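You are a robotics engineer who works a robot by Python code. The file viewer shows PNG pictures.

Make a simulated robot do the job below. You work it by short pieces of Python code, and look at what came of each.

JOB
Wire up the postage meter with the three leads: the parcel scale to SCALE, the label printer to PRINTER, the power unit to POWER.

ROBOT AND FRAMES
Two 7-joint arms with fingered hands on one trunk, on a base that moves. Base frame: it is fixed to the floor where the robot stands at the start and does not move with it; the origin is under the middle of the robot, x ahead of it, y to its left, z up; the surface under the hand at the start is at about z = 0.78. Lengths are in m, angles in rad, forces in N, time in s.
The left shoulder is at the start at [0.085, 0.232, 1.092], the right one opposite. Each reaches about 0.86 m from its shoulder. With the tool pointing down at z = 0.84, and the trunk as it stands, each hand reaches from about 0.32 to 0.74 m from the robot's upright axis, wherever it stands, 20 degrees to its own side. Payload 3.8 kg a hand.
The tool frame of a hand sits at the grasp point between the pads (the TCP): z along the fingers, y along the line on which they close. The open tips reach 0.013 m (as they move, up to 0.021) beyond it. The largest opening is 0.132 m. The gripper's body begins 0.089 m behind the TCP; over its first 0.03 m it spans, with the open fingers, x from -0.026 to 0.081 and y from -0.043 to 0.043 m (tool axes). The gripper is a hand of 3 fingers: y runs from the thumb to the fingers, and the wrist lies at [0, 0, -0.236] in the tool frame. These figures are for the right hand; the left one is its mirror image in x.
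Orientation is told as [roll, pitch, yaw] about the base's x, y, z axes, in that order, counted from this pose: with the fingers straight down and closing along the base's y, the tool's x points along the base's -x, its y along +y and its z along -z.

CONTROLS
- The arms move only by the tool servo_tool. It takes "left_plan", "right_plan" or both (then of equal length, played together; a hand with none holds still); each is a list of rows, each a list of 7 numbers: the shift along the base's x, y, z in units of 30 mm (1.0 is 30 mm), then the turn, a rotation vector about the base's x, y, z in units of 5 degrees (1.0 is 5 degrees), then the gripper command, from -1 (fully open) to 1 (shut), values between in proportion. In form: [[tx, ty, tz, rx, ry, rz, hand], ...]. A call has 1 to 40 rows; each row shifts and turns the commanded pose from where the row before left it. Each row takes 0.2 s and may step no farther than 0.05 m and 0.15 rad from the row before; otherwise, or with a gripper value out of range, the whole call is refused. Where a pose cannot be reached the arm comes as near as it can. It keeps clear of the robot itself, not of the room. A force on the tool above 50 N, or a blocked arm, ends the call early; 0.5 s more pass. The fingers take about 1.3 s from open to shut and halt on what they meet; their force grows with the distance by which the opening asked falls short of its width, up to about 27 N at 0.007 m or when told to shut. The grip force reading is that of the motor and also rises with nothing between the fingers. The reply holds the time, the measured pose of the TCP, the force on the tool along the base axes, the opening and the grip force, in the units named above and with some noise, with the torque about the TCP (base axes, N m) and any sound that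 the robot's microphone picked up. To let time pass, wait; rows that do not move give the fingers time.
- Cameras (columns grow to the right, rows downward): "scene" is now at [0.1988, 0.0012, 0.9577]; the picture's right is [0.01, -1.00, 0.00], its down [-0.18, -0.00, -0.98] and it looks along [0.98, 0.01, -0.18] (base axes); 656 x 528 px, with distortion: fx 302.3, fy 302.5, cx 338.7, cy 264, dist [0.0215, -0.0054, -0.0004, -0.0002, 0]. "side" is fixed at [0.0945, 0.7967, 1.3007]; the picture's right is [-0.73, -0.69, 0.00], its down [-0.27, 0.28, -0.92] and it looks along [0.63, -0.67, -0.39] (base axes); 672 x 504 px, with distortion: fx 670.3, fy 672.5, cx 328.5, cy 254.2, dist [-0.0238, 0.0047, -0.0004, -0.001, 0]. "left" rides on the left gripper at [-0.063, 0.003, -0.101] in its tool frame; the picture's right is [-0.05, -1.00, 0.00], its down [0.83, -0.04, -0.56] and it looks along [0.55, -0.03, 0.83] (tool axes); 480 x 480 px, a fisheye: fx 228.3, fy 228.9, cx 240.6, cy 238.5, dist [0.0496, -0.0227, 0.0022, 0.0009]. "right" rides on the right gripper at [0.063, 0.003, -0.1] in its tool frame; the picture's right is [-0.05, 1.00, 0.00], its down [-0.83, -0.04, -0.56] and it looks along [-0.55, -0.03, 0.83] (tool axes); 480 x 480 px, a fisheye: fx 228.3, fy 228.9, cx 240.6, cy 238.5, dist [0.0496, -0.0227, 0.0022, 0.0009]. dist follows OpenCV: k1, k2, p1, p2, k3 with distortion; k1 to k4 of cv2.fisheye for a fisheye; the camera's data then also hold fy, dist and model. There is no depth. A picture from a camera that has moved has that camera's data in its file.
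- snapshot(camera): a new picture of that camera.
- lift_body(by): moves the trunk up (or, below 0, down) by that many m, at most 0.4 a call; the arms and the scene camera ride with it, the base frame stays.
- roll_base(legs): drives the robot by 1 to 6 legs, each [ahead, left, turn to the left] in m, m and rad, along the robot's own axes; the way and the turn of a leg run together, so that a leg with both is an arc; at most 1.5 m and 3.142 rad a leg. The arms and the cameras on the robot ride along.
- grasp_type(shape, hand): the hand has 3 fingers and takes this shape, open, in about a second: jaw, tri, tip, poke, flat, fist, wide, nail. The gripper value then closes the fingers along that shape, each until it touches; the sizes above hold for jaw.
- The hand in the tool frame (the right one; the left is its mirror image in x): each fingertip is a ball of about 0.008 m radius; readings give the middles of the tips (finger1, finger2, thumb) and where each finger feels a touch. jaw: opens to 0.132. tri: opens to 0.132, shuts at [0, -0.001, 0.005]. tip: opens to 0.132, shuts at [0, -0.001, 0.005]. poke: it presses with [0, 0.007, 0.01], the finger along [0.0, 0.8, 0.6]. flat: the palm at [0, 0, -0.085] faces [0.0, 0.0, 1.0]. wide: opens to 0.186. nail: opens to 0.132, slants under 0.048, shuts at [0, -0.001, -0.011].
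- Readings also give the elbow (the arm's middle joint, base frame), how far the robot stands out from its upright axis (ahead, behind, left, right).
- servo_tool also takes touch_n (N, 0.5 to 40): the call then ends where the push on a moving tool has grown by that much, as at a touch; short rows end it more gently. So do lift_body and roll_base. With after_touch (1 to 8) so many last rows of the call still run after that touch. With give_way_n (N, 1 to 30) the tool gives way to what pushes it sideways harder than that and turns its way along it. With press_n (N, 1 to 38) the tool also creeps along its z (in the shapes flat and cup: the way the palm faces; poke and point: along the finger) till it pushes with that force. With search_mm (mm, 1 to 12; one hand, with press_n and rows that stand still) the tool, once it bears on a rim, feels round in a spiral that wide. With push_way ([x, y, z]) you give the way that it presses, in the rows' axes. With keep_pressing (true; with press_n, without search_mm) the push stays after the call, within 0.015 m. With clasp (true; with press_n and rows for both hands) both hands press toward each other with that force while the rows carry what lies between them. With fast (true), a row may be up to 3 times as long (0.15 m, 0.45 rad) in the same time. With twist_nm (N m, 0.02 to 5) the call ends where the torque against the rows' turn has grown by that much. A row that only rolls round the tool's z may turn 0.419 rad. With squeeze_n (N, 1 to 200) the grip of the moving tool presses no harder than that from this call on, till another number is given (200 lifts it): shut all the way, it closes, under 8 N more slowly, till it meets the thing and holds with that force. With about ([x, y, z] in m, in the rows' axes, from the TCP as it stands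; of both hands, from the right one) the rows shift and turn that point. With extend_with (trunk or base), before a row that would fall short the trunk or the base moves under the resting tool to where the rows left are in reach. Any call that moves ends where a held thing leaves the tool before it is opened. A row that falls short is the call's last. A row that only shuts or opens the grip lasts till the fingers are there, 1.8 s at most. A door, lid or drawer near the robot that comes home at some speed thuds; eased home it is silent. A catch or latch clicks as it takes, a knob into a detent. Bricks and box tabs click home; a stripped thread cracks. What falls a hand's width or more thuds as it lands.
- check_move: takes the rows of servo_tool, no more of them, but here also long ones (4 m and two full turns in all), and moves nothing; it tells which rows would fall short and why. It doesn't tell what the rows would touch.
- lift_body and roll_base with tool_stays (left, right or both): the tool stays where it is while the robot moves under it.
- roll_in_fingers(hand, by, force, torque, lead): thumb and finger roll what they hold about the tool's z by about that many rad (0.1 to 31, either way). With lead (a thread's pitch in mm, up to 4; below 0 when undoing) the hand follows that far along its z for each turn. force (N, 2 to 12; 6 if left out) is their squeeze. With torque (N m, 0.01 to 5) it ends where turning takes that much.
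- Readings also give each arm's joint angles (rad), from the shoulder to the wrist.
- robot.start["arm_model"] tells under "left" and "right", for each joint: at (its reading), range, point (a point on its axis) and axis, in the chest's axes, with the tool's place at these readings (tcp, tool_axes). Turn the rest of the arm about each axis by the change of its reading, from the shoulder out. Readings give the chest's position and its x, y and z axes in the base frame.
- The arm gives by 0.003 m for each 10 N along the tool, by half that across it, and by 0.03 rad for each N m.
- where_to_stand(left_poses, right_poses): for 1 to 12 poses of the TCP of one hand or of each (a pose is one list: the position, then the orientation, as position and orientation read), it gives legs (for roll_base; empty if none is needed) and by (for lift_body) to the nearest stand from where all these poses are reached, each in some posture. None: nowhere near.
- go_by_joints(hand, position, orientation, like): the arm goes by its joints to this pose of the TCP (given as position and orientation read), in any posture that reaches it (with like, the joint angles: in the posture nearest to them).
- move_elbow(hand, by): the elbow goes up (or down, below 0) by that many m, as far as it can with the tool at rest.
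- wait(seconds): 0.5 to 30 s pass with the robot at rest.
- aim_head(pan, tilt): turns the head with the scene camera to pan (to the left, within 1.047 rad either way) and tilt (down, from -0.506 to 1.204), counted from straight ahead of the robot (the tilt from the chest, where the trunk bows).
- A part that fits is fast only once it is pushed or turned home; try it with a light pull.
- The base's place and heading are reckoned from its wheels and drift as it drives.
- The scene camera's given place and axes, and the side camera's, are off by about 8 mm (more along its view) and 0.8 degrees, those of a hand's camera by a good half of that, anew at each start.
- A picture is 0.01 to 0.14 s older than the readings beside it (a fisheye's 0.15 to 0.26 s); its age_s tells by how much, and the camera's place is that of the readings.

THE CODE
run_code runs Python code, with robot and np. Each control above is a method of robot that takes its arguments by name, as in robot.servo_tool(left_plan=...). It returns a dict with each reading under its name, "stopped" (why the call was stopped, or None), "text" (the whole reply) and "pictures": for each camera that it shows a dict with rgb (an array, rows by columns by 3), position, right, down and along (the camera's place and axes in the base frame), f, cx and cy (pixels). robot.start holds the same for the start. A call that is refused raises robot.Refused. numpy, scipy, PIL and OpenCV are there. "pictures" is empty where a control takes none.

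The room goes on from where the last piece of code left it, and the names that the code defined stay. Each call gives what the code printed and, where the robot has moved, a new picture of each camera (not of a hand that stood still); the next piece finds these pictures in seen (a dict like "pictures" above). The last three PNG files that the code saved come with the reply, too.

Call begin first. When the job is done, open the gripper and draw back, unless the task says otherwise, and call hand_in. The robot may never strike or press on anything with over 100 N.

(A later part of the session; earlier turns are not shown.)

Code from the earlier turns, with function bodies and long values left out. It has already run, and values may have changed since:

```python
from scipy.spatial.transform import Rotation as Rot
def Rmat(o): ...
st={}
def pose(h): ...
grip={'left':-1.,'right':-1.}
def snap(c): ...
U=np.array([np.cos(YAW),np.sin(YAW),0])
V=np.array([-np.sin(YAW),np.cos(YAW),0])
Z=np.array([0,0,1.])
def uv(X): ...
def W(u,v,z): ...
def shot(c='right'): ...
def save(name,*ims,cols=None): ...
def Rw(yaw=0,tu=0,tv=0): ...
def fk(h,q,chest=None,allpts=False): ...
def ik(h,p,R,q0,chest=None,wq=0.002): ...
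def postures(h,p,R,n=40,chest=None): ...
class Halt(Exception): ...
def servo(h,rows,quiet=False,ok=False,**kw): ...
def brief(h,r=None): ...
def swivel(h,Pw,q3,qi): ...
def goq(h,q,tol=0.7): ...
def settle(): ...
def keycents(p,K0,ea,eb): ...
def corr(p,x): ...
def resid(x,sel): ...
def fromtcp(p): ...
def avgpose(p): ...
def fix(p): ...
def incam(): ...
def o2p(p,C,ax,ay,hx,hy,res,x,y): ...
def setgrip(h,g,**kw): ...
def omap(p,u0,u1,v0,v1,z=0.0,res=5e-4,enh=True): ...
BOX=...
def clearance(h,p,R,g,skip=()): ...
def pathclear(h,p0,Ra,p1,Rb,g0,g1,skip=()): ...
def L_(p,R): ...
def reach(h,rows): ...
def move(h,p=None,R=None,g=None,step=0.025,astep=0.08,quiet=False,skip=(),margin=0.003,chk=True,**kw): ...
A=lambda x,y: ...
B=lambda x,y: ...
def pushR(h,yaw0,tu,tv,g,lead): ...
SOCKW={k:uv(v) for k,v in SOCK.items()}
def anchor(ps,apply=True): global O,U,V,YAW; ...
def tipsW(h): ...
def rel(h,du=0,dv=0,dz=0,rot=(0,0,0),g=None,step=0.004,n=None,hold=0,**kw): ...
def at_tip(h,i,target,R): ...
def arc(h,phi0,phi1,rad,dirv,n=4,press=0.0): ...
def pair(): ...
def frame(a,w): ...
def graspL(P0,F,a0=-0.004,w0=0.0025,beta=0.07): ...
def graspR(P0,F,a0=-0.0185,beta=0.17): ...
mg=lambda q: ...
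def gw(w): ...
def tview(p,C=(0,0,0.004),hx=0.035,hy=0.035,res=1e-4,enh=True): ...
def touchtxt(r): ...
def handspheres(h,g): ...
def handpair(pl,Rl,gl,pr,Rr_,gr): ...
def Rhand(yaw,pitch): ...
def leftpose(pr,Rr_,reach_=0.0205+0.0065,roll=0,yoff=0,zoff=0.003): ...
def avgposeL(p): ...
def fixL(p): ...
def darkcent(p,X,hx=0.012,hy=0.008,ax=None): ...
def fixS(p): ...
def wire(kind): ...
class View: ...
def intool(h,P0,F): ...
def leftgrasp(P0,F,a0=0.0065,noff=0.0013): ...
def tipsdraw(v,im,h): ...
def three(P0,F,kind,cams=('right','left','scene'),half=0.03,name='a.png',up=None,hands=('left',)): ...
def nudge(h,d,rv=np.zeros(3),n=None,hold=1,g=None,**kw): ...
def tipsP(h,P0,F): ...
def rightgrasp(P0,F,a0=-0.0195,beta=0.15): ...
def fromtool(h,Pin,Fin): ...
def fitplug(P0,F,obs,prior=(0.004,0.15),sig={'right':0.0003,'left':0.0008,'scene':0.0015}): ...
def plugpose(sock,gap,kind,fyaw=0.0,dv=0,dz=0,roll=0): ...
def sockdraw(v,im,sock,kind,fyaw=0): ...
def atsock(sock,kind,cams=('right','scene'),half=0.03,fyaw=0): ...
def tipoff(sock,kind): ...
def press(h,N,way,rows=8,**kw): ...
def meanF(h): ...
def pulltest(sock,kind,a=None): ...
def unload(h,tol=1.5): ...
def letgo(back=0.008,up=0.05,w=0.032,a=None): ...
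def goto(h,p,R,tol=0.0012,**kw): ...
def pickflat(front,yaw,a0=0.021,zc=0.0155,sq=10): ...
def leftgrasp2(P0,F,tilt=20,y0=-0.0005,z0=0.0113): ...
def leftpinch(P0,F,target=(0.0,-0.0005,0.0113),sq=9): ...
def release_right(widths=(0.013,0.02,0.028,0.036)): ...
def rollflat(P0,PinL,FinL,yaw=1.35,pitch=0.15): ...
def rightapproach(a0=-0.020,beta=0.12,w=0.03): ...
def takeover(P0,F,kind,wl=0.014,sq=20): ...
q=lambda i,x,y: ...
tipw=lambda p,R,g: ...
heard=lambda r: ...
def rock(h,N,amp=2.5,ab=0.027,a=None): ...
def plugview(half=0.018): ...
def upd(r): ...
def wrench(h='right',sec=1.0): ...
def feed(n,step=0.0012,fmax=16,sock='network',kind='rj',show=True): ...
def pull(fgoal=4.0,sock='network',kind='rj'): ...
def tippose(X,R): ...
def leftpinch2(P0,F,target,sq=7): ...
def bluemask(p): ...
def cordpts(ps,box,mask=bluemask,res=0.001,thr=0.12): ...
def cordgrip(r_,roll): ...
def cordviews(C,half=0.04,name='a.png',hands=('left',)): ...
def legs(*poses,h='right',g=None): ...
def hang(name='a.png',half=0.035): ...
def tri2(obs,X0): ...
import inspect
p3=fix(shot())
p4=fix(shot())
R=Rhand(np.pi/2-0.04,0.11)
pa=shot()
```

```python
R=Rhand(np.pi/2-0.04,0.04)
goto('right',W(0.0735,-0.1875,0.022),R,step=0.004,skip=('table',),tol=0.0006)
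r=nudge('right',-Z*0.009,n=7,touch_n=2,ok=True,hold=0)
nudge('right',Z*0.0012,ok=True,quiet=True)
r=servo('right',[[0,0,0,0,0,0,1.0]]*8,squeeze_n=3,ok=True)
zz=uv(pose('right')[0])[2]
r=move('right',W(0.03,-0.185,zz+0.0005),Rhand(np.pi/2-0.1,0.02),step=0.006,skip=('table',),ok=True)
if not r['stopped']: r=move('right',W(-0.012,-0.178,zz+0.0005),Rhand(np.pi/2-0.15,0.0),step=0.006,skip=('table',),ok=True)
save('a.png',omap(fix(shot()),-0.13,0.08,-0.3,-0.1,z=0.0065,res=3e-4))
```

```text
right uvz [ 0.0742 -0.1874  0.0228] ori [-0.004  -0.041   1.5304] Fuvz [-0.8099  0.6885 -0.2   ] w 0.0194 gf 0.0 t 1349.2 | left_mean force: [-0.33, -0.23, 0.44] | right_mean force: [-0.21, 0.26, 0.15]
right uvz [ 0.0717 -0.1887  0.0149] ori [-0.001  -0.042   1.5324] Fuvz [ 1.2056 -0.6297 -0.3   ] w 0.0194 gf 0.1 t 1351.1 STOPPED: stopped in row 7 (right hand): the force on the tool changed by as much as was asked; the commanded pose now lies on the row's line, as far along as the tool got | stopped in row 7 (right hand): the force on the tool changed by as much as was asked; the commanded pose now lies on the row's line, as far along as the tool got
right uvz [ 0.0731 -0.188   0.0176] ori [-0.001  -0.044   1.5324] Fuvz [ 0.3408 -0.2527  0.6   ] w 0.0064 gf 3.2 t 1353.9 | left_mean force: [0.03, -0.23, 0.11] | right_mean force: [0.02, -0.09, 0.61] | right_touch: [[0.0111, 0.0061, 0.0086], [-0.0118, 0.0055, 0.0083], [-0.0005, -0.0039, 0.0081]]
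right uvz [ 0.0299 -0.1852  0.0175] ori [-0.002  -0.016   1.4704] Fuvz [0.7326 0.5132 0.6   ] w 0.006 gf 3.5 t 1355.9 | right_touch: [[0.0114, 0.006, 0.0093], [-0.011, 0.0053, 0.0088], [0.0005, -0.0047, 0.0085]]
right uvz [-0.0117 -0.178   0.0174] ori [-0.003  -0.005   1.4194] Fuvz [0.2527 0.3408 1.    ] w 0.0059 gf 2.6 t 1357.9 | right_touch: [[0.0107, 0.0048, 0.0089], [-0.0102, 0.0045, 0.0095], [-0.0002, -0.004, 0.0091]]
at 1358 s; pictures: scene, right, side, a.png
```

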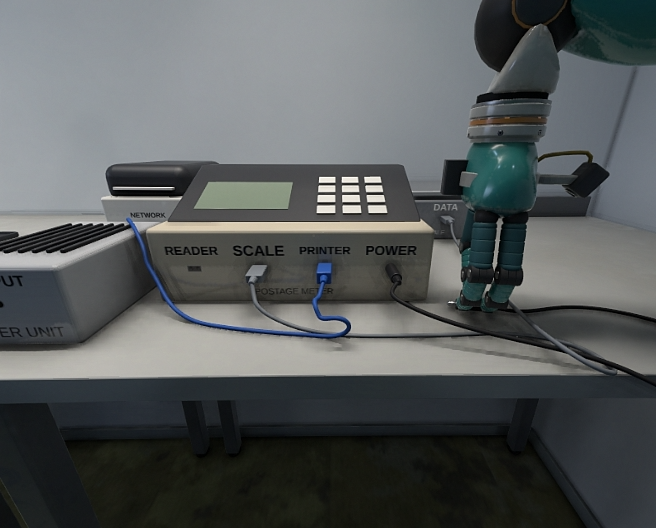

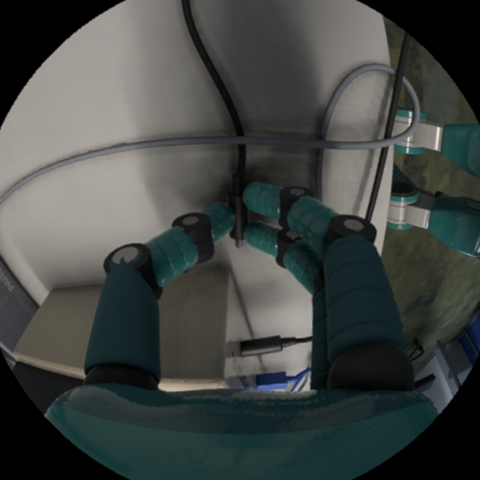

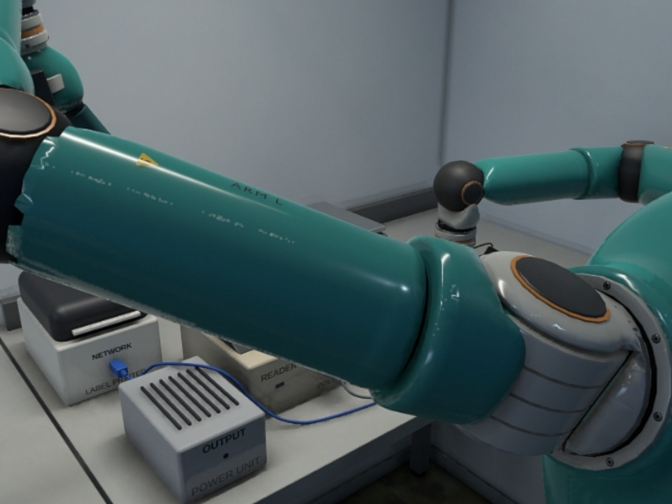

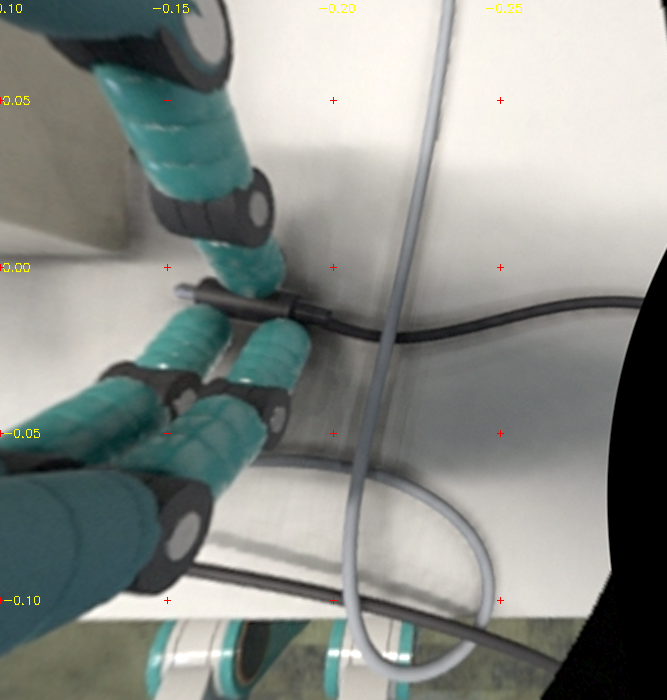

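```python
nudge('right',-Z*0.0015,ok=True,quiet=True)
servo('right',[[0,0,0,0,0,0,gw(0.022)]]*4,ok=True)
nudge('right',Z*0.025,n=5,quiet=True)
goto('right',W(-0.02,-0.2,0.12),Rw(np.pi/2-0.15),step=0.015)
save('a.png',omap(fix(shot()),-0.2,0.1,-0.4,-0.05,z=0.0065,res=4e-4))
def PO(p,R):
    e=Rot.from_matrix(R@Rmat([0,0,0]).T).as_euler('xyz');return [float(x) for x in list(p)+list(e)]
poses=[PO(W(-0.012,-0.185,0.0),Rw(1.42)),PO(W(-0.135,0.245,0.033),Rw(0)),PO(W(-0.09,0.245,0.03),Rw(0)),PO(W(-0.1,0.05,0.09),Rw(0.7))]
print(robot.where_to_stand(right_poses=poses)['text'])
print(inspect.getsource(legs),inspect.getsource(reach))
print(st['robot x, y, heading'],st['stands out'],st['left_elbow'],uv(np.array(st['left_elbow'])))
```

```text
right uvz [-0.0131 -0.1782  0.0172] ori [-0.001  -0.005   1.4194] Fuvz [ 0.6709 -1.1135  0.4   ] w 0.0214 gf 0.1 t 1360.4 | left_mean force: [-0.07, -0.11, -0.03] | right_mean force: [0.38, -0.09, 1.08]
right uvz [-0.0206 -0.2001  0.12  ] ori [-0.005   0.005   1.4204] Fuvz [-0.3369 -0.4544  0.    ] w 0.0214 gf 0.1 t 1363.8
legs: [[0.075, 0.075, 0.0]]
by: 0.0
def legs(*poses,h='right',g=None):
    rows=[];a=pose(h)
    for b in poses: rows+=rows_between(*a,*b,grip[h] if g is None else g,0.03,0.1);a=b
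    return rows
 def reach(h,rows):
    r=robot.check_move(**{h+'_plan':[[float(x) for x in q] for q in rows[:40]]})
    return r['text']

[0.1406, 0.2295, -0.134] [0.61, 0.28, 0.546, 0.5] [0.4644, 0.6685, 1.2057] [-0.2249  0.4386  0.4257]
at 1364 s; pictures: scene, right, side, a.png
```

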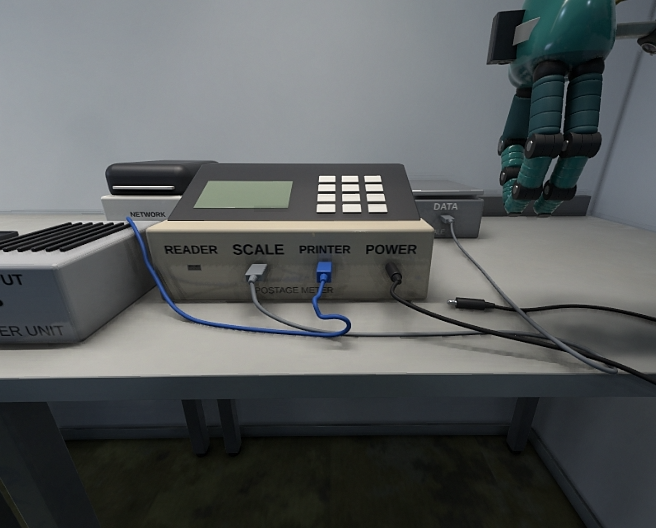

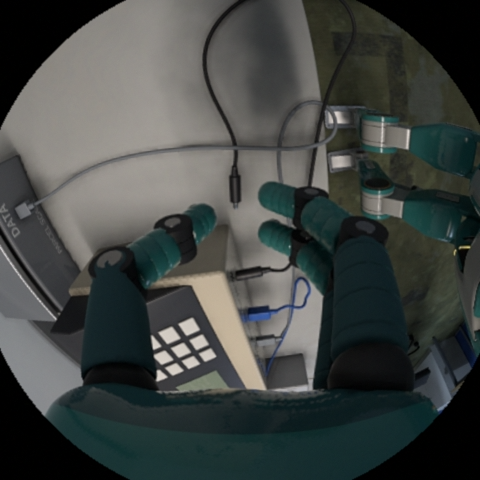

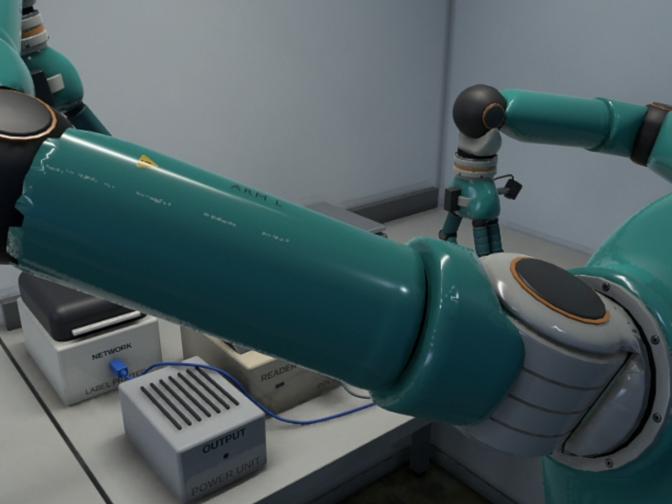

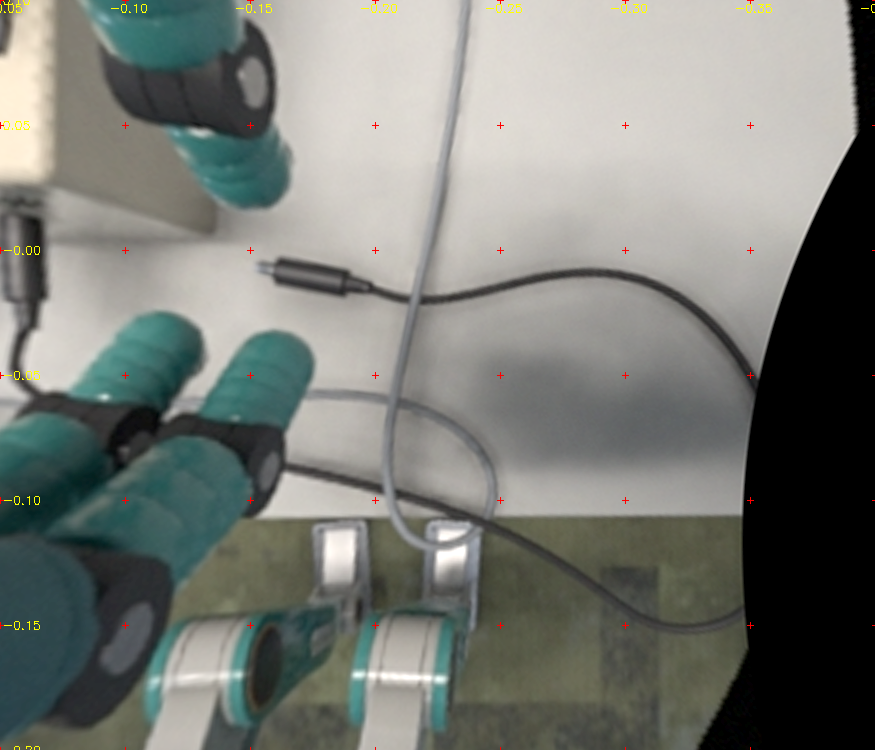

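```python
move('left',W(0.03,0.27,0.37),Rw(0,-0.2,0),step=0.02)
goto('right',W(-0.08,-0.18,0.17),Rw(0.0),step=0.025)
r=upd(robot.roll_base(legs=[[0.0,0.18,0]]));print(r['stopped'],st['robot x, y, heading'],uv(pose('left')[0]),uv(pose('right')[0]))
for tgt in ((-0.135,0.245,0.033),(-0.16,0.245,0.033)):
    print(reach('right',legs((W(-0.135,0.245,0.12),Rw(0)),(W(*tgt),Rw(0)),(W(-0.09,0.245,0.03),Rw(0)))))
print(reach('right',legs((W(-0.012,-0.185,0.12),Rw(1.4)),(W(-0.012,-0.185,0.0),Rw(1.4)))))
```

```text
left uvz [0.0282 0.2688 0.3697] ori [-0.197   0.003  -0.0006] Fuvz [0.2233 0.5386 0.6   ] w 0.0234 gf 0.0 t 1365.1
right uvz [-0.0812 -0.1796  0.171 ] ori [ 0.005   0.001  -0.0026] Fuvz [ 0.1283 -0.1831  0.8   ] w 0.0214 gf 0.0 t 1370.2 | left_mean force: [0.24, 0.09, 0.28] | right_mean force: [-0.13, 0.03, 0.06]
None [0.1681, 0.4167, -0.134] [0.0265 0.4563 0.3707] [-0.0816  0.0062  0.1707]
every row is in reach
right fingertips at the last pose, as now bent (base frame): [[0.56, 0.478, 0.805], [0.583, 0.475, 0.806], [0.566, 0.438, 0.807]]
every row is in reach
right fingertips at the last pose, as now bent (base frame): [[0.559, 0.478, 0.805], [0.583, 0.475, 0.806], [0.566, 0.438, 0.807]]
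every row is in reach
right fingertips at the last pose, as now bent (base frame): [[0.561, 0.016, 0.775], [0.568, 0.039, 0.776], [0.602, 0.015, 0.777]]
at 1373 s; pictures: scene, right, left, side
```

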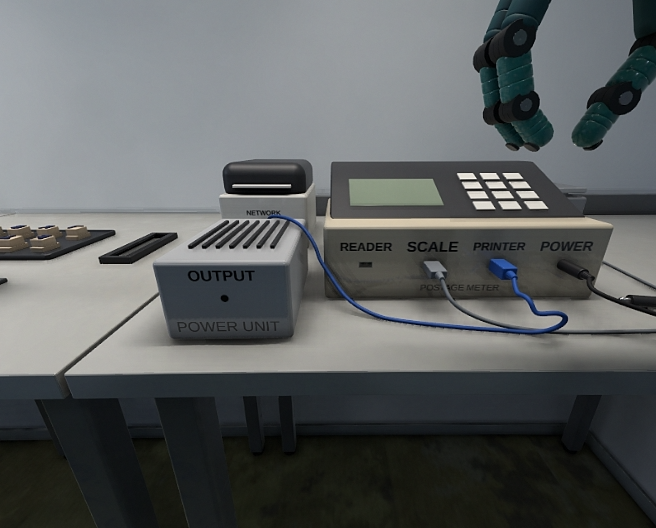

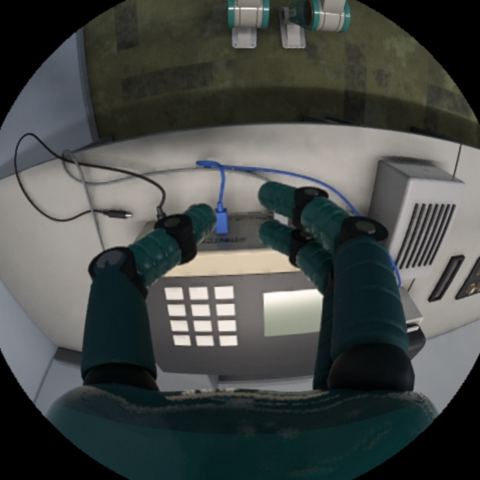

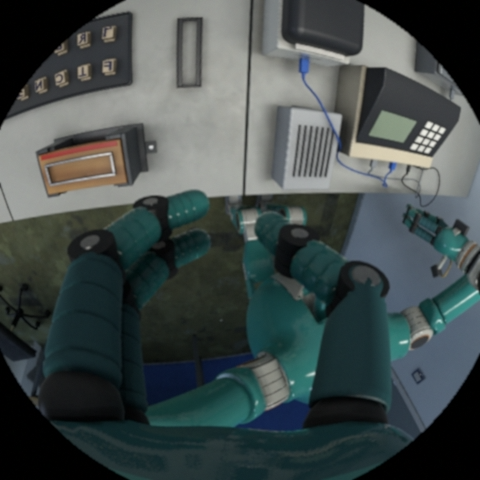

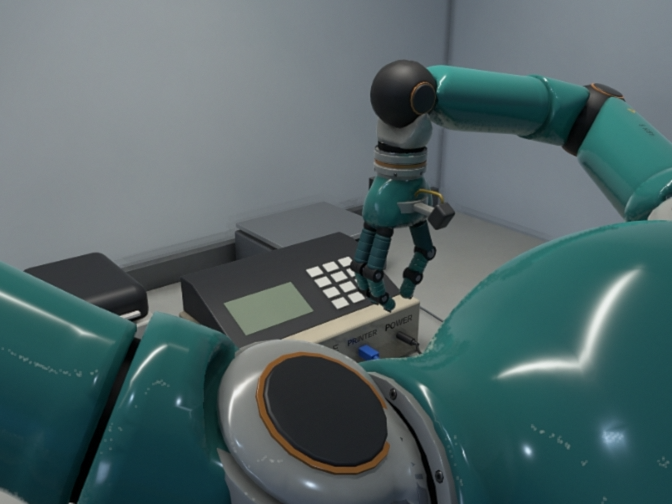

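```python
setgrip('right',gw(0.09))
goto('right',W(-0.02,-0.05,0.17),Rw(0,0,-0.1));p1=fix(shot())
goto('right',W(0.04,-0.06,0.18),Rw(0.3));p2=fix(shot())
x=anchor([p1,p2],apply=True)
move('right',W(-0.1,0.1,0.17),Rw(0),step=0.025,quiet=True)
setgrip('right',gw(0.06))
goto('right',W(-0.135,0.245,0.12),Rw(0));q1=fix(shot());s1=fixS(snap('scene'))
goto('right',W(-0.135,0.245,0.045),Rw(0),step=0.015);q2=fix(shot())
goto('right',W(-0.115,0.245,0.035),Rw(0),step=0.01);q3=fix(shot())
C=W(-0.074,0.245,0.04)
vo=[View(p,C,half=0.02,up=Z,size=500) for p in (q1,q2,q3,s1)]
save('a.png',*[v.im for v in vo],cols=2)
save('b.png',omap(q1,-0.13,-0.03,0.17,0.32,z=0.002,res=2e-4))
```

```text
right uvz [-0.0209 -0.0502  0.1702] ori [ 0.     -0.1     0.0004] Fuvz [0.7473 0.4143 0.3   ] w 0.0885 gf 0.1 t 1376.4 | left_mean force: [0.45, -0.06, -0.21] | right_mean force: [0.01, -0.15, -0.39]
right uvz [ 0.0403 -0.0587  0.1787] ori [ 0.003  -0.001   0.2964] Fuvz [0.5054 0.6816 0.5   ] w 0.0885 gf 0.1 t 1378.8 | left_mean force: [0.38, 0.17, 0.13] | right_mean force: [0.11, -0.36, -0.21]
keypad shift [-0.0015  0.003  -0.0002 -0.0012] rms 0.65 [12, 12]
right uvz [-0.1364  0.2466  0.1198] ori [ 0.002  -0.004  -0.0004] Fuvz [-0.7367  0.1931  0.5   ] w 0.0595 gf 0.0 t 1385.5 | left_mean force: [-0.26, -0.35, 0.05] | right_mean force: [-0.1, -0.16, 0.18]
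right uvz [-0.1352  0.2456  0.0456] ori [ 0.002   0.002  -0.0034] Fuvz [-0.0592  0.3956  0.    ] w 0.0595 gf 0.0 t 1388.1 | left_mean force: [0.15, -0.16, -0.72] | right_mean force: [-0.09, -0.14, 0.03]
right uvz [-0.1149  0.2453  0.036 ] ori [ 0.001  -0.004  -0.0004] Fuvz [-0.5537  0.3216 -0.6   ] w 0.0595 gf 0.0 t 1389.7
at 1390 s; pictures: scene, right, side, a.png, b.png
```

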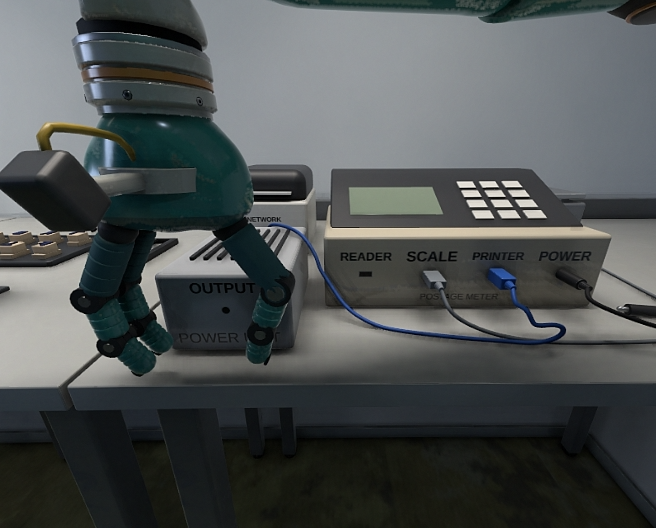

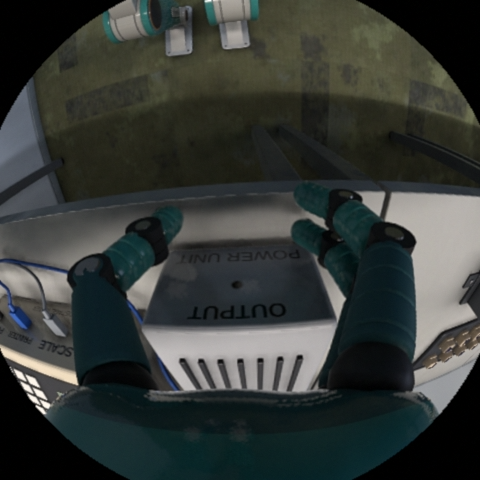

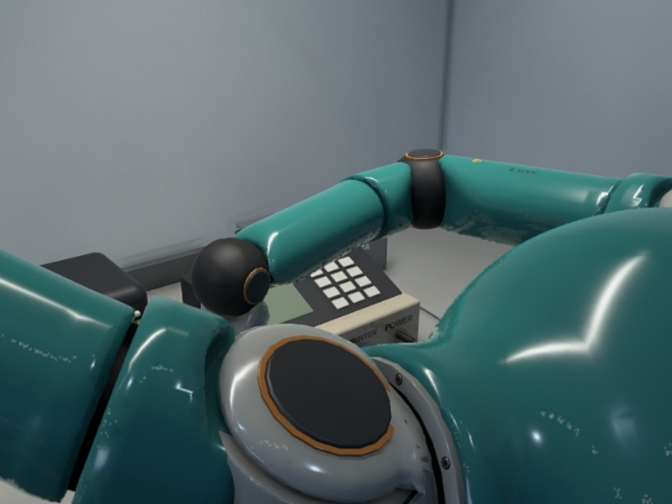

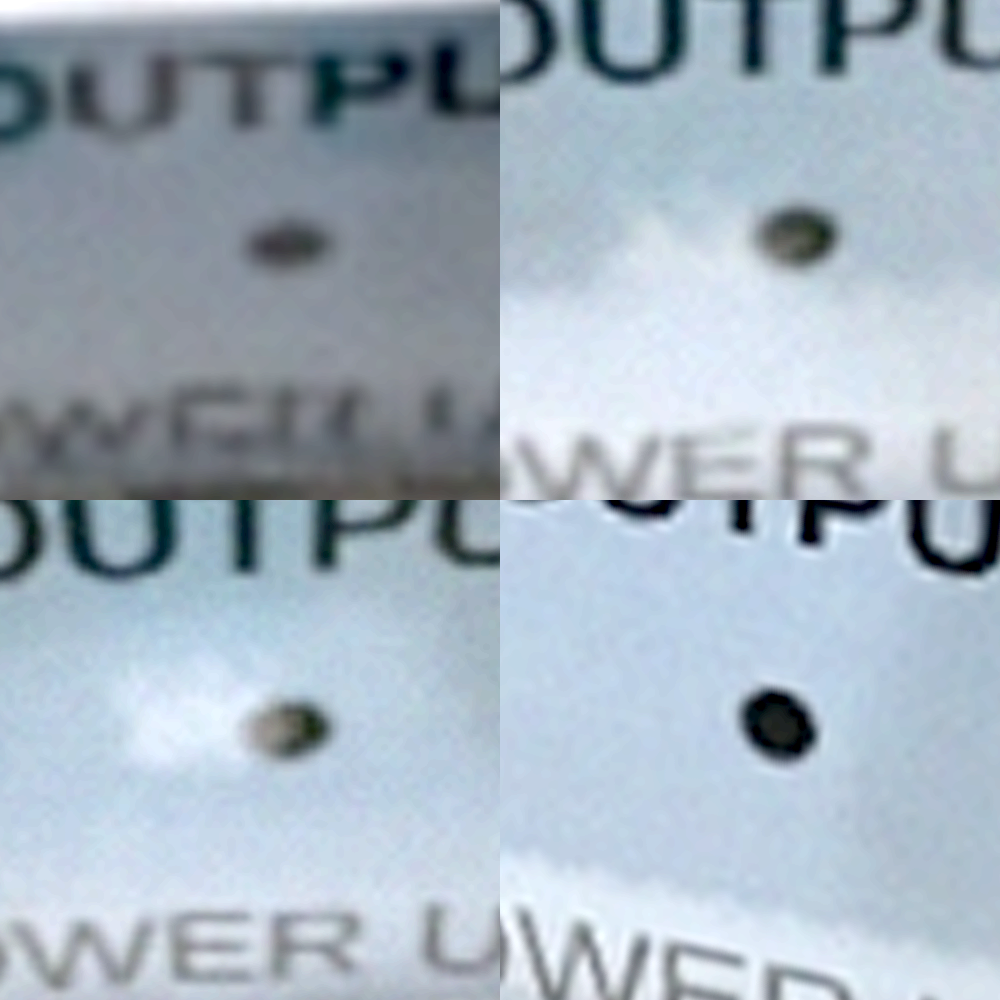

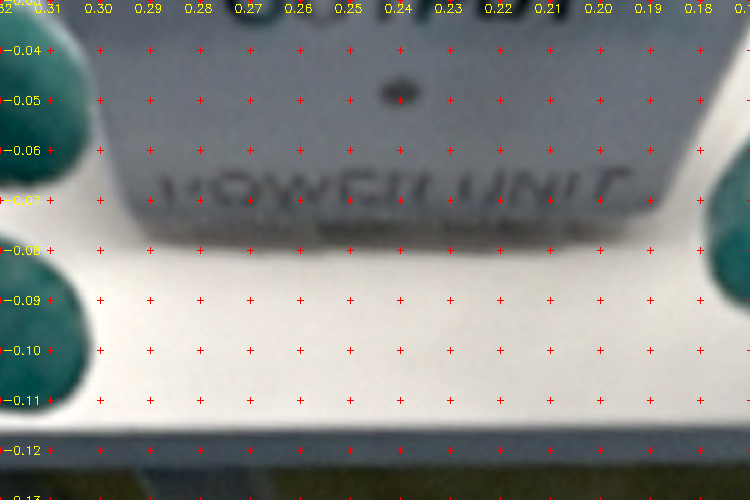

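```python
X,res=tri2([(vo[0],(289,245)),(vo[1],(297,236)),(vo[2],(288,229)),(vo[3],(278,225))],[-0.074,0.245,0.04]);print(X,res.round(1))
X2,res=tri2([(vo[0],(289,245)),(vo[1],(297,236)),(vo[2],(288,229))],[-0.074,0.245,0.04]);print(X2,res.round(1))
SOCKW['output']=X;BOX['pu']=[-0.076,0.083,0.188,0.298,0.078]
move('right',W(-0.13,0.245,0.13),Rw(0),step=0.02,quiet=True)
move('right',W(-0.08,-0.05,0.14),Rw(0.6),step=0.025,quiet=True)
R=Rw(1.39)
goto('right',W(-0.02,-0.2,0.115),R,step=0.02)
r=upd(robot.grasp_type(shape='nail',hand='right'));grip['right']=-1
setgrip('right',gw(0.021))
goto('right',W(-0.0115,-0.182,0.018),R,step=0.012,skip=('table',),tol=0.0006)
pa=shot();print(tipsW('right'))
save('a.png',tview(pa,(0,0,uv(pose('right')[0])[2]-0.0065),0.04,0.04))
```

```text
[-0.0761  0.2418  0.0437] [ 2.6 -1.3 -5.3 -4.9  3.9  4.1 -1.7  1.6]
[-0.076   0.2418  0.0436] [ 2.2 -0.9 -5.7 -4.1  3.5  4.9]
right uvz [-0.0188 -0.1983  0.1156] ori [ 0.003  -0.002   1.3896] Fuvz [-0.6526  0.3068  0.1   ] w 0.0596 gf 0.1 t 1397.5 | left_mean force: [0.22, 0.05, 0.1] | right_mean force: [-0.11, 0.13, -0.04]
right uvz [-0.0103 -0.1811  0.0178] ori [ 0.001  -0.002   1.3896] Fuvz [-0.3263  0.1534 -0.1   ] w 0.0218 gf 0.0 t 1404.9 | left_mean force: [-0.41, 0.1, -0.02] | right_mean force: [-0.01, -0.49, 0.0]
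[[-0.0312 -0.189   0.0286]
 [-0.026  -0.1666  0.0287]
 [ 0.009  -0.1845  0.0301]]
at 1405 s; pictures: scene, right, side, a.png
```

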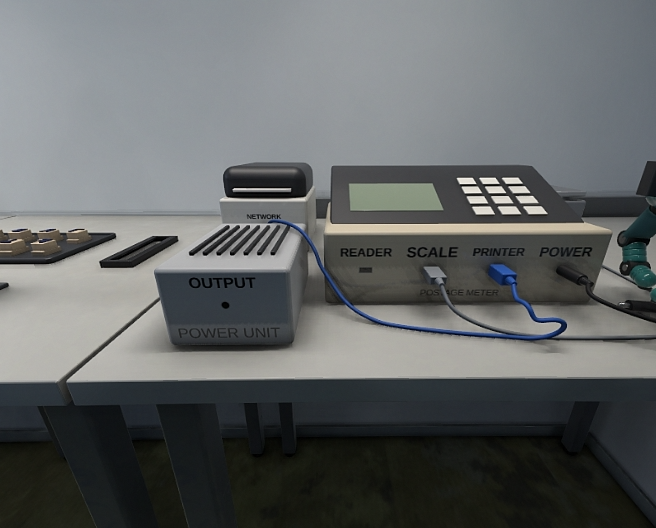

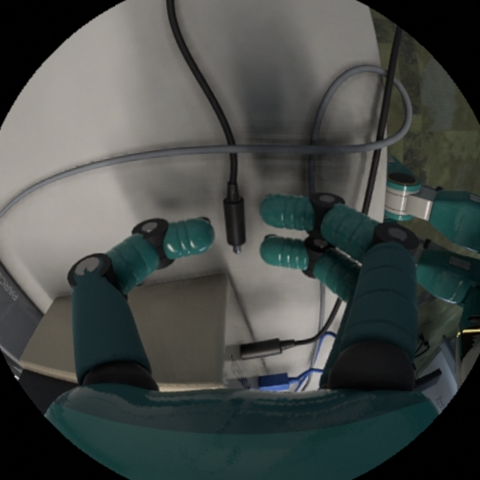

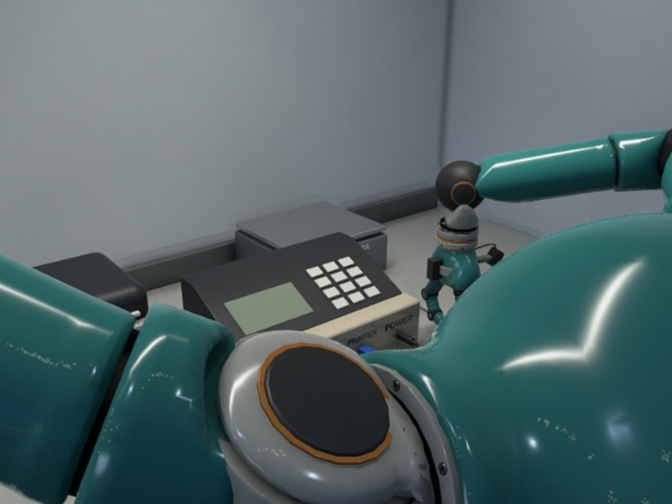

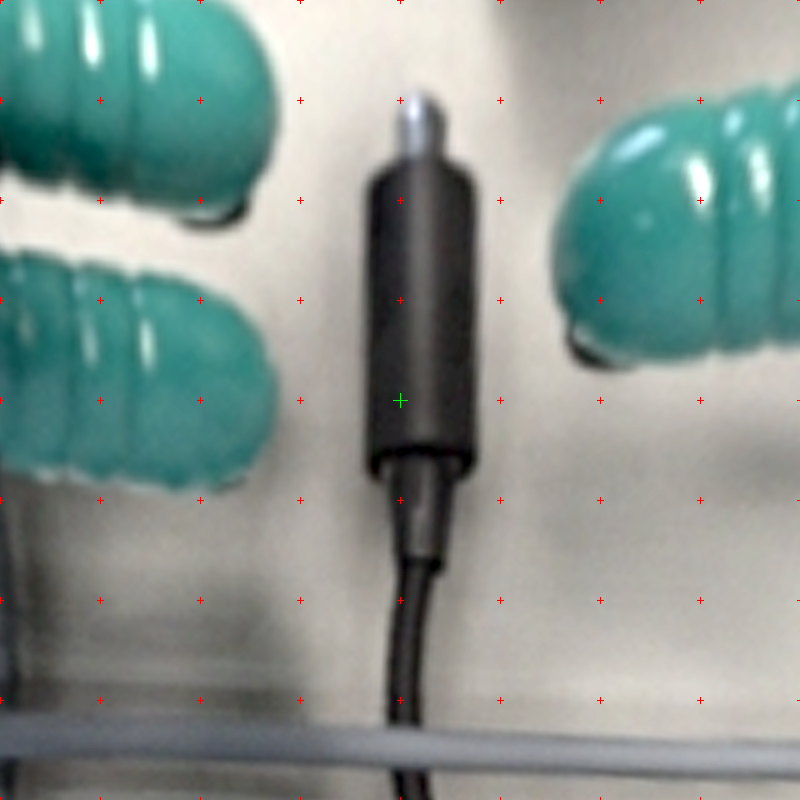

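```python
Rt=pose('right')[1]
nudge('right',Rt@np.array([-0.0012,-0.0011,0]),ok=True,quiet=True)
r=nudge('right',-Z*0.020,n=9,touch_n=2,ok=True,hold=0)
press('right',3,-Z,rows=5)
r=servo('right',[[0,0,0,0,0,0,1.0]]*10,press_n=3,push_way=[0,0,-1],squeeze_n=5,ok=True);print(st['right_fingertips'])
pc=shot()
r=nudge('right',Z*0.016,n=2,hold=4,ok=True)
r=servo('right',[[0,0,0,0,0,0,1.0]]*5,squeeze_n=9,ok=True);print(st['right_fingertips'])
pd=shot()
save('a.png',tview(pc,(0,0,-0.0085),0.03,0.035),tview(pd,(0,0,-0.0085),0.03,0.035))
```

```text
right uvz [-0.0083 -0.1809 -0.0029] ori [ 0.001  -0.002   1.3896] Fuvz [0.6775 0.2025 0.5   ] w 0.0218 gf 0.0 t 1407.6
right uvz [-0.0085 -0.1807 -0.0032] ori [ 0.     -0.003   1.3896] Fuvz [ 0.0492 -1.0038  3.9   ] w 0.0208 gf 0.0 t 1408.9 | left_mean force: [-0.15, 0.13, 0.18] | right_mean force: [-0.3, -0.23, 2.87] | right_touch: [[0.013, 0.0162, -0.0021], [-0.0111, 0.0158, -0.0027], [0.0001, -0.0192, -0.0026]]
right uvz [-0.0114 -0.18   -0.0029] ori [ 0.003  -0.002   1.3906] Fuvz [ 0.3115 -0.0545  1.6   ] w 0.0074 gf 5.1 t 1411.0 | left_mean force: [0.17, -0.01, -0.31] | right_mean force: [-0.07, 0.18, 2.84] | right_touch: [[0.0086, 0.0074, -0.0077], [-0.0118, 0.0051, -0.0095], [-0.0001, -0.0067, -0.01]]
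[[0.0114, 0.0095, -0.0101], [-0.0119, 0.0108, -0.0111], [-0.0005, -0.0138, -0.0127]]
right uvz [-0.0086 -0.1811  0.0107] ori [ 0.002  -0.002   1.3906] Fuvz [0.2523 0.3411 0.8   ] w 0.0063 gf 3.8 t 1412.3 | left_mean force: [0.03, 0.04, -0.01] | right_mean force: [0.05, -0.21, 0.01] | right_touch: [[0.0079, 0.0051, -0.0101], [-0.0113, 0.0038, -0.0089], [0.0005, -0.0062, -0.0099]]
right uvz [-0.0087 -0.1812  0.0106] ori [ 0.003  -0.002   1.3906] Fuvz [ 0.4797  0.1729 -0.7   ] w 0.0062 gf 5.8 t 1413.4 | left_mean force: [-0.07, -0.11, 0.12] | right_mean force: [0.02, 0.0, -0.22] | right_touch: [[0.0075, 0.0045, -0.0098], [-0.0117, 0.0048, -0.0103], [-0.0011, -0.0064, -0.0101]]
[[0.0114, 0.0095, -0.0101], [-0.0123, 0.0103, -0.0104], [-0.0005, -0.0138, -0.0127]]
at 1413 s; pictures: scene, right, side, a.png
```

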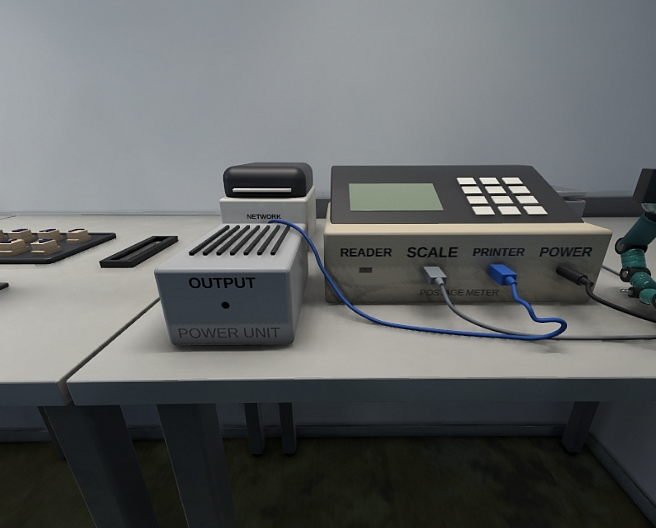

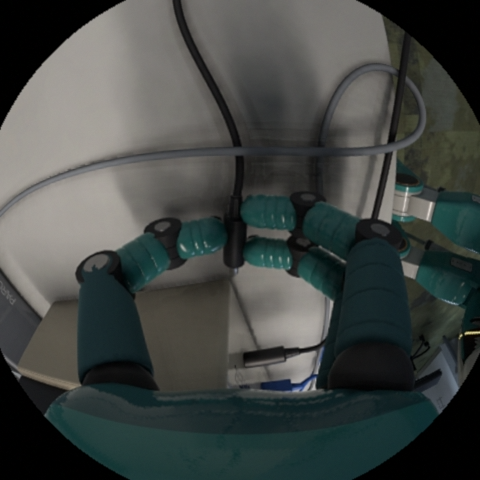

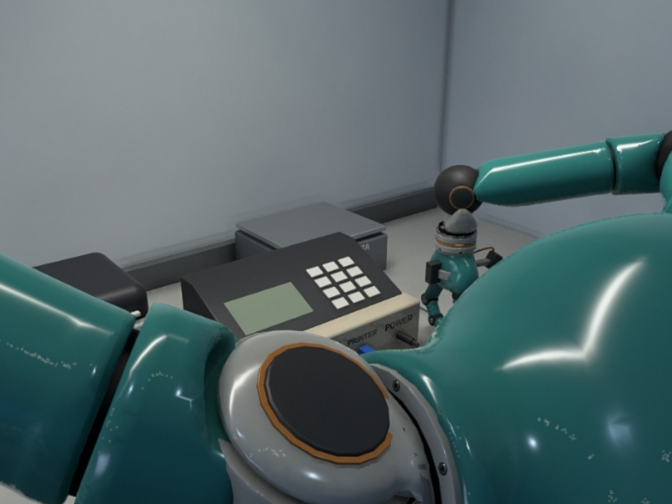

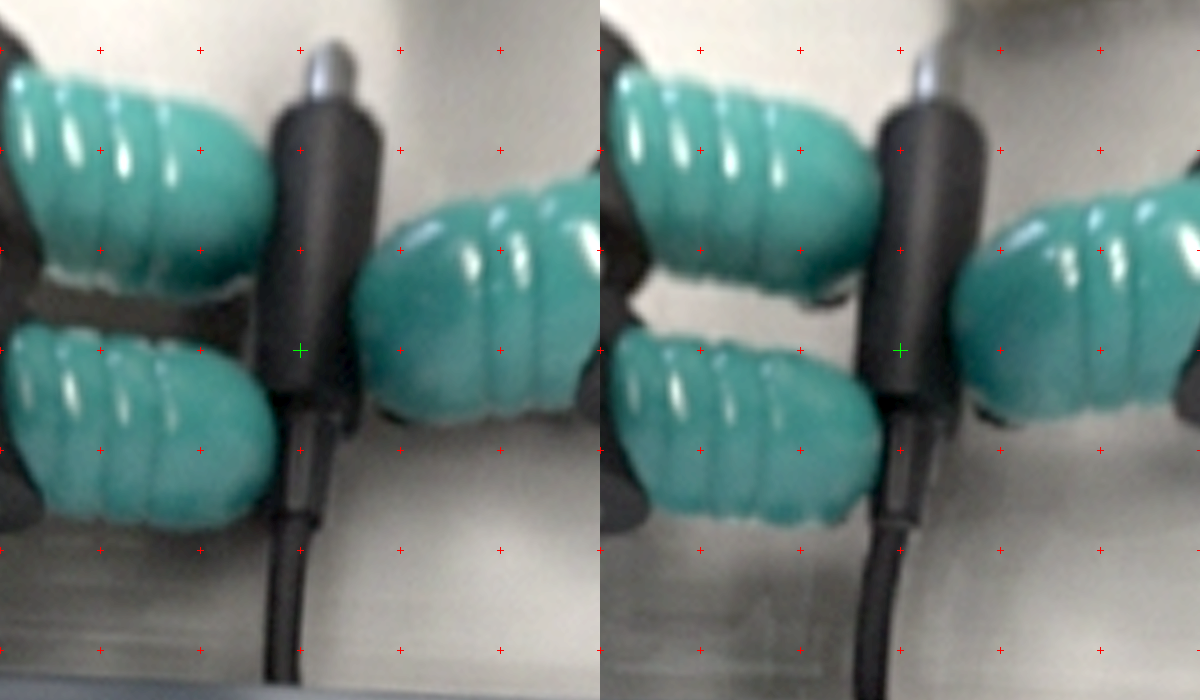

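```python
ims=[]
for sq in (10,12):
    r=servo('right',[[0,0,0,0,0,0,1.0]]*8,squeeze_n=sq,ok=True);print(st['right_fingertips'])
    ims.append(tview(shot(),(0,0,-0.0085),0.022,0.035))
    if r['stopped'] or st['right_gripper_width']<0.005:break
save('a.png',*ims)
```

```text
right uvz [-0.0087 -0.1812  0.0106] ori [ 0.002  -0.002   1.3906] Fuvz [0.0201 1.2164 0.    ] w 0.0058 gf 7.0 t 1415.1 | left_mean force: [0.03, -0.02, 0.09] | right_mean force: [-0.1, 0.06, 0.09] | right_touch: [[0.0076, 0.0057, -0.0079], [-0.0109, 0.0037, -0.0101], [-0.0011, -0.0068, -0.0105]]
[[0.0114, 0.0095, -0.0101], [-0.0123, 0.0103, -0.0104], [-0.0002, -0.0127, -0.0123]]
right uvz [-0.0087 -0.1812  0.0106] ori [ 0.002  -0.002   1.3906] Fuvz [-0.1931 -0.7367 -0.4   ] w 0.0061 gf 8.6 t 1416.8 | left_mean force: [-0.06, -0.03, 0.0] | right_mean force: [0.05, 0.11, -0.15] | right_touch: [[0.0078, 0.0056, -0.0097], [-0.0113, 0.0042, -0.0094], [-0.001, -0.0072, -0.0099]]
[[0.0114, 0.0095, -0.0101], [-0.0123, 0.0103, -0.0104], [-0.0002, -0.0127, -0.0123]]
at 1417 s; pictures: scene, side, a.png
```

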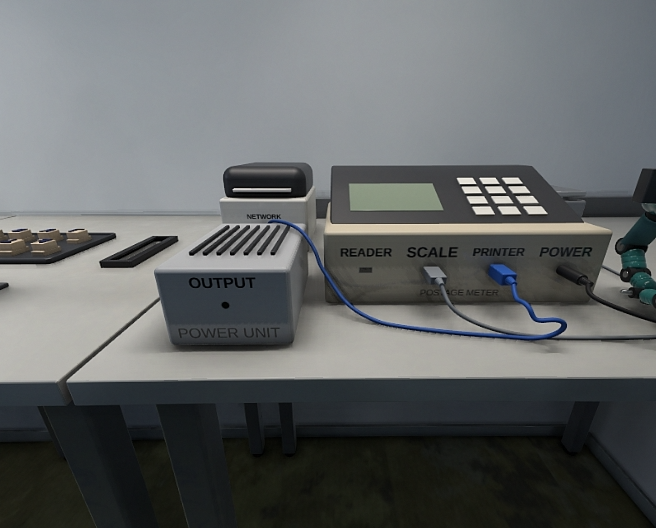

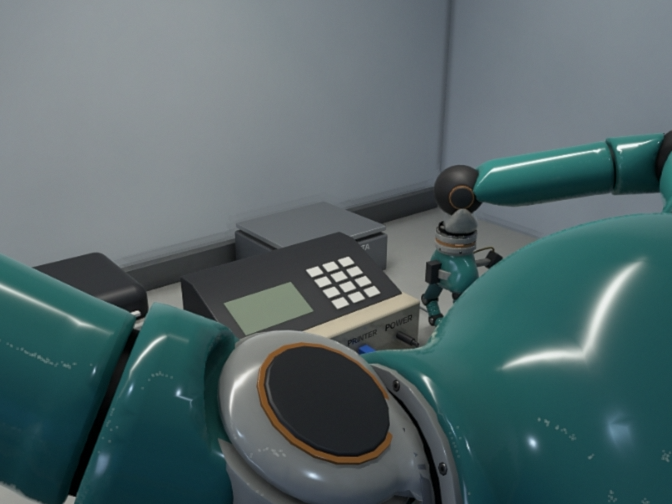

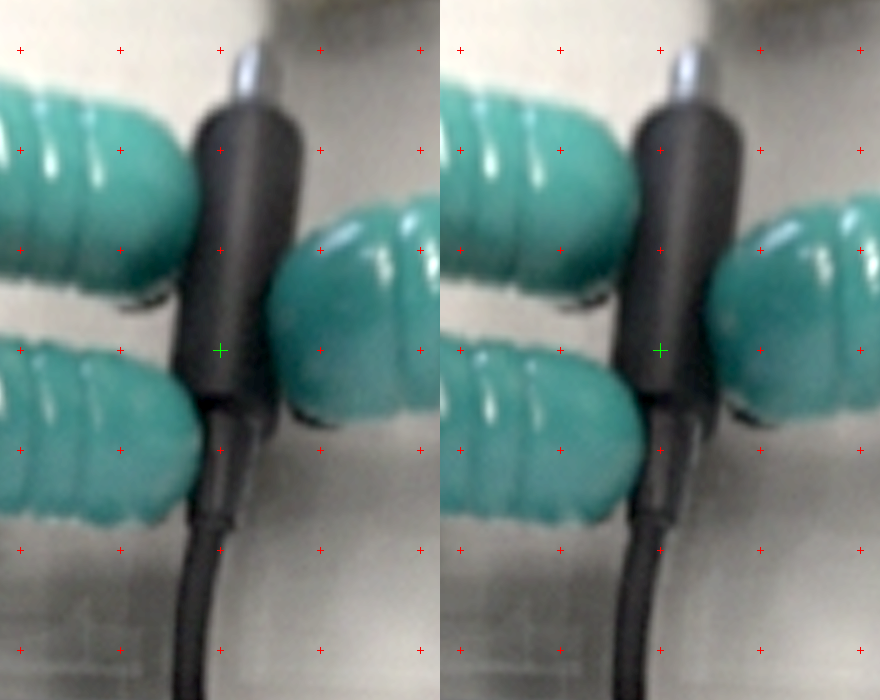

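```python
PinR=np.array([-0.0222,-0.0025,-0.0085]);FinR=frame([-1,-0.08,0.0],[0,1,0])
move('right',W(-0.04,-0.175,0.06),Rw(1.45),step=0.008,skip=('table',),touch_n=2.5)
move('right',W(-0.068,-0.12,0.072),Rw(1.45),step=0.008,touch_n=2.5)
move('right',W(-0.07,-0.02,0.072),Rw(1.4),step=0.008,touch_n=2.5)
pe=fix(shot())
save('a.png',omap(pe,-0.22,0.1,-0.45,0.05,z=0.01,res=5e-4),tview(pe,(0,0,-0.0085),0.022,0.032))
```

```text
right uvz [-0.0422 -0.1766  0.0612] ori [-0.004  -0.001   1.4496] Fuvz [-1.0233  0.7568  0.1   ] w 0.0061 gf 8.0 t 1419.6 | right_touch: [[0.0076, 0.0048, -0.0101], [-0.0117, 0.0041, -0.0101], [-0.0012, -0.006, -0.0102]]
right uvz [-0.0682 -0.119   0.0727] ori [0.005  0.003  1.4506] Fuvz [ 0.8107 -0.6875  0.3   ] w 0.0059 gf 9.2 t 1422.5 | right_touch: [[0.0095, 0.0044, -0.0098], [-0.0111, 0.0037, -0.0096], [-0.0011, -0.008, -0.0102]]
right uvz [-0.069  -0.0193  0.0706] ori [-0.005   0.      1.4006] Fuvz [-0.7367  0.1931  0.    ] w 0.0059 gf 8.4 t 1427.0 | right_touch: [[0.0096, 0.0047, -0.01], [-0.0115, 0.0038, -0.01], [-0.0007, -0.0073, -0.0099]]
at 1427 s; pictures: scene, right, side, a.png
```

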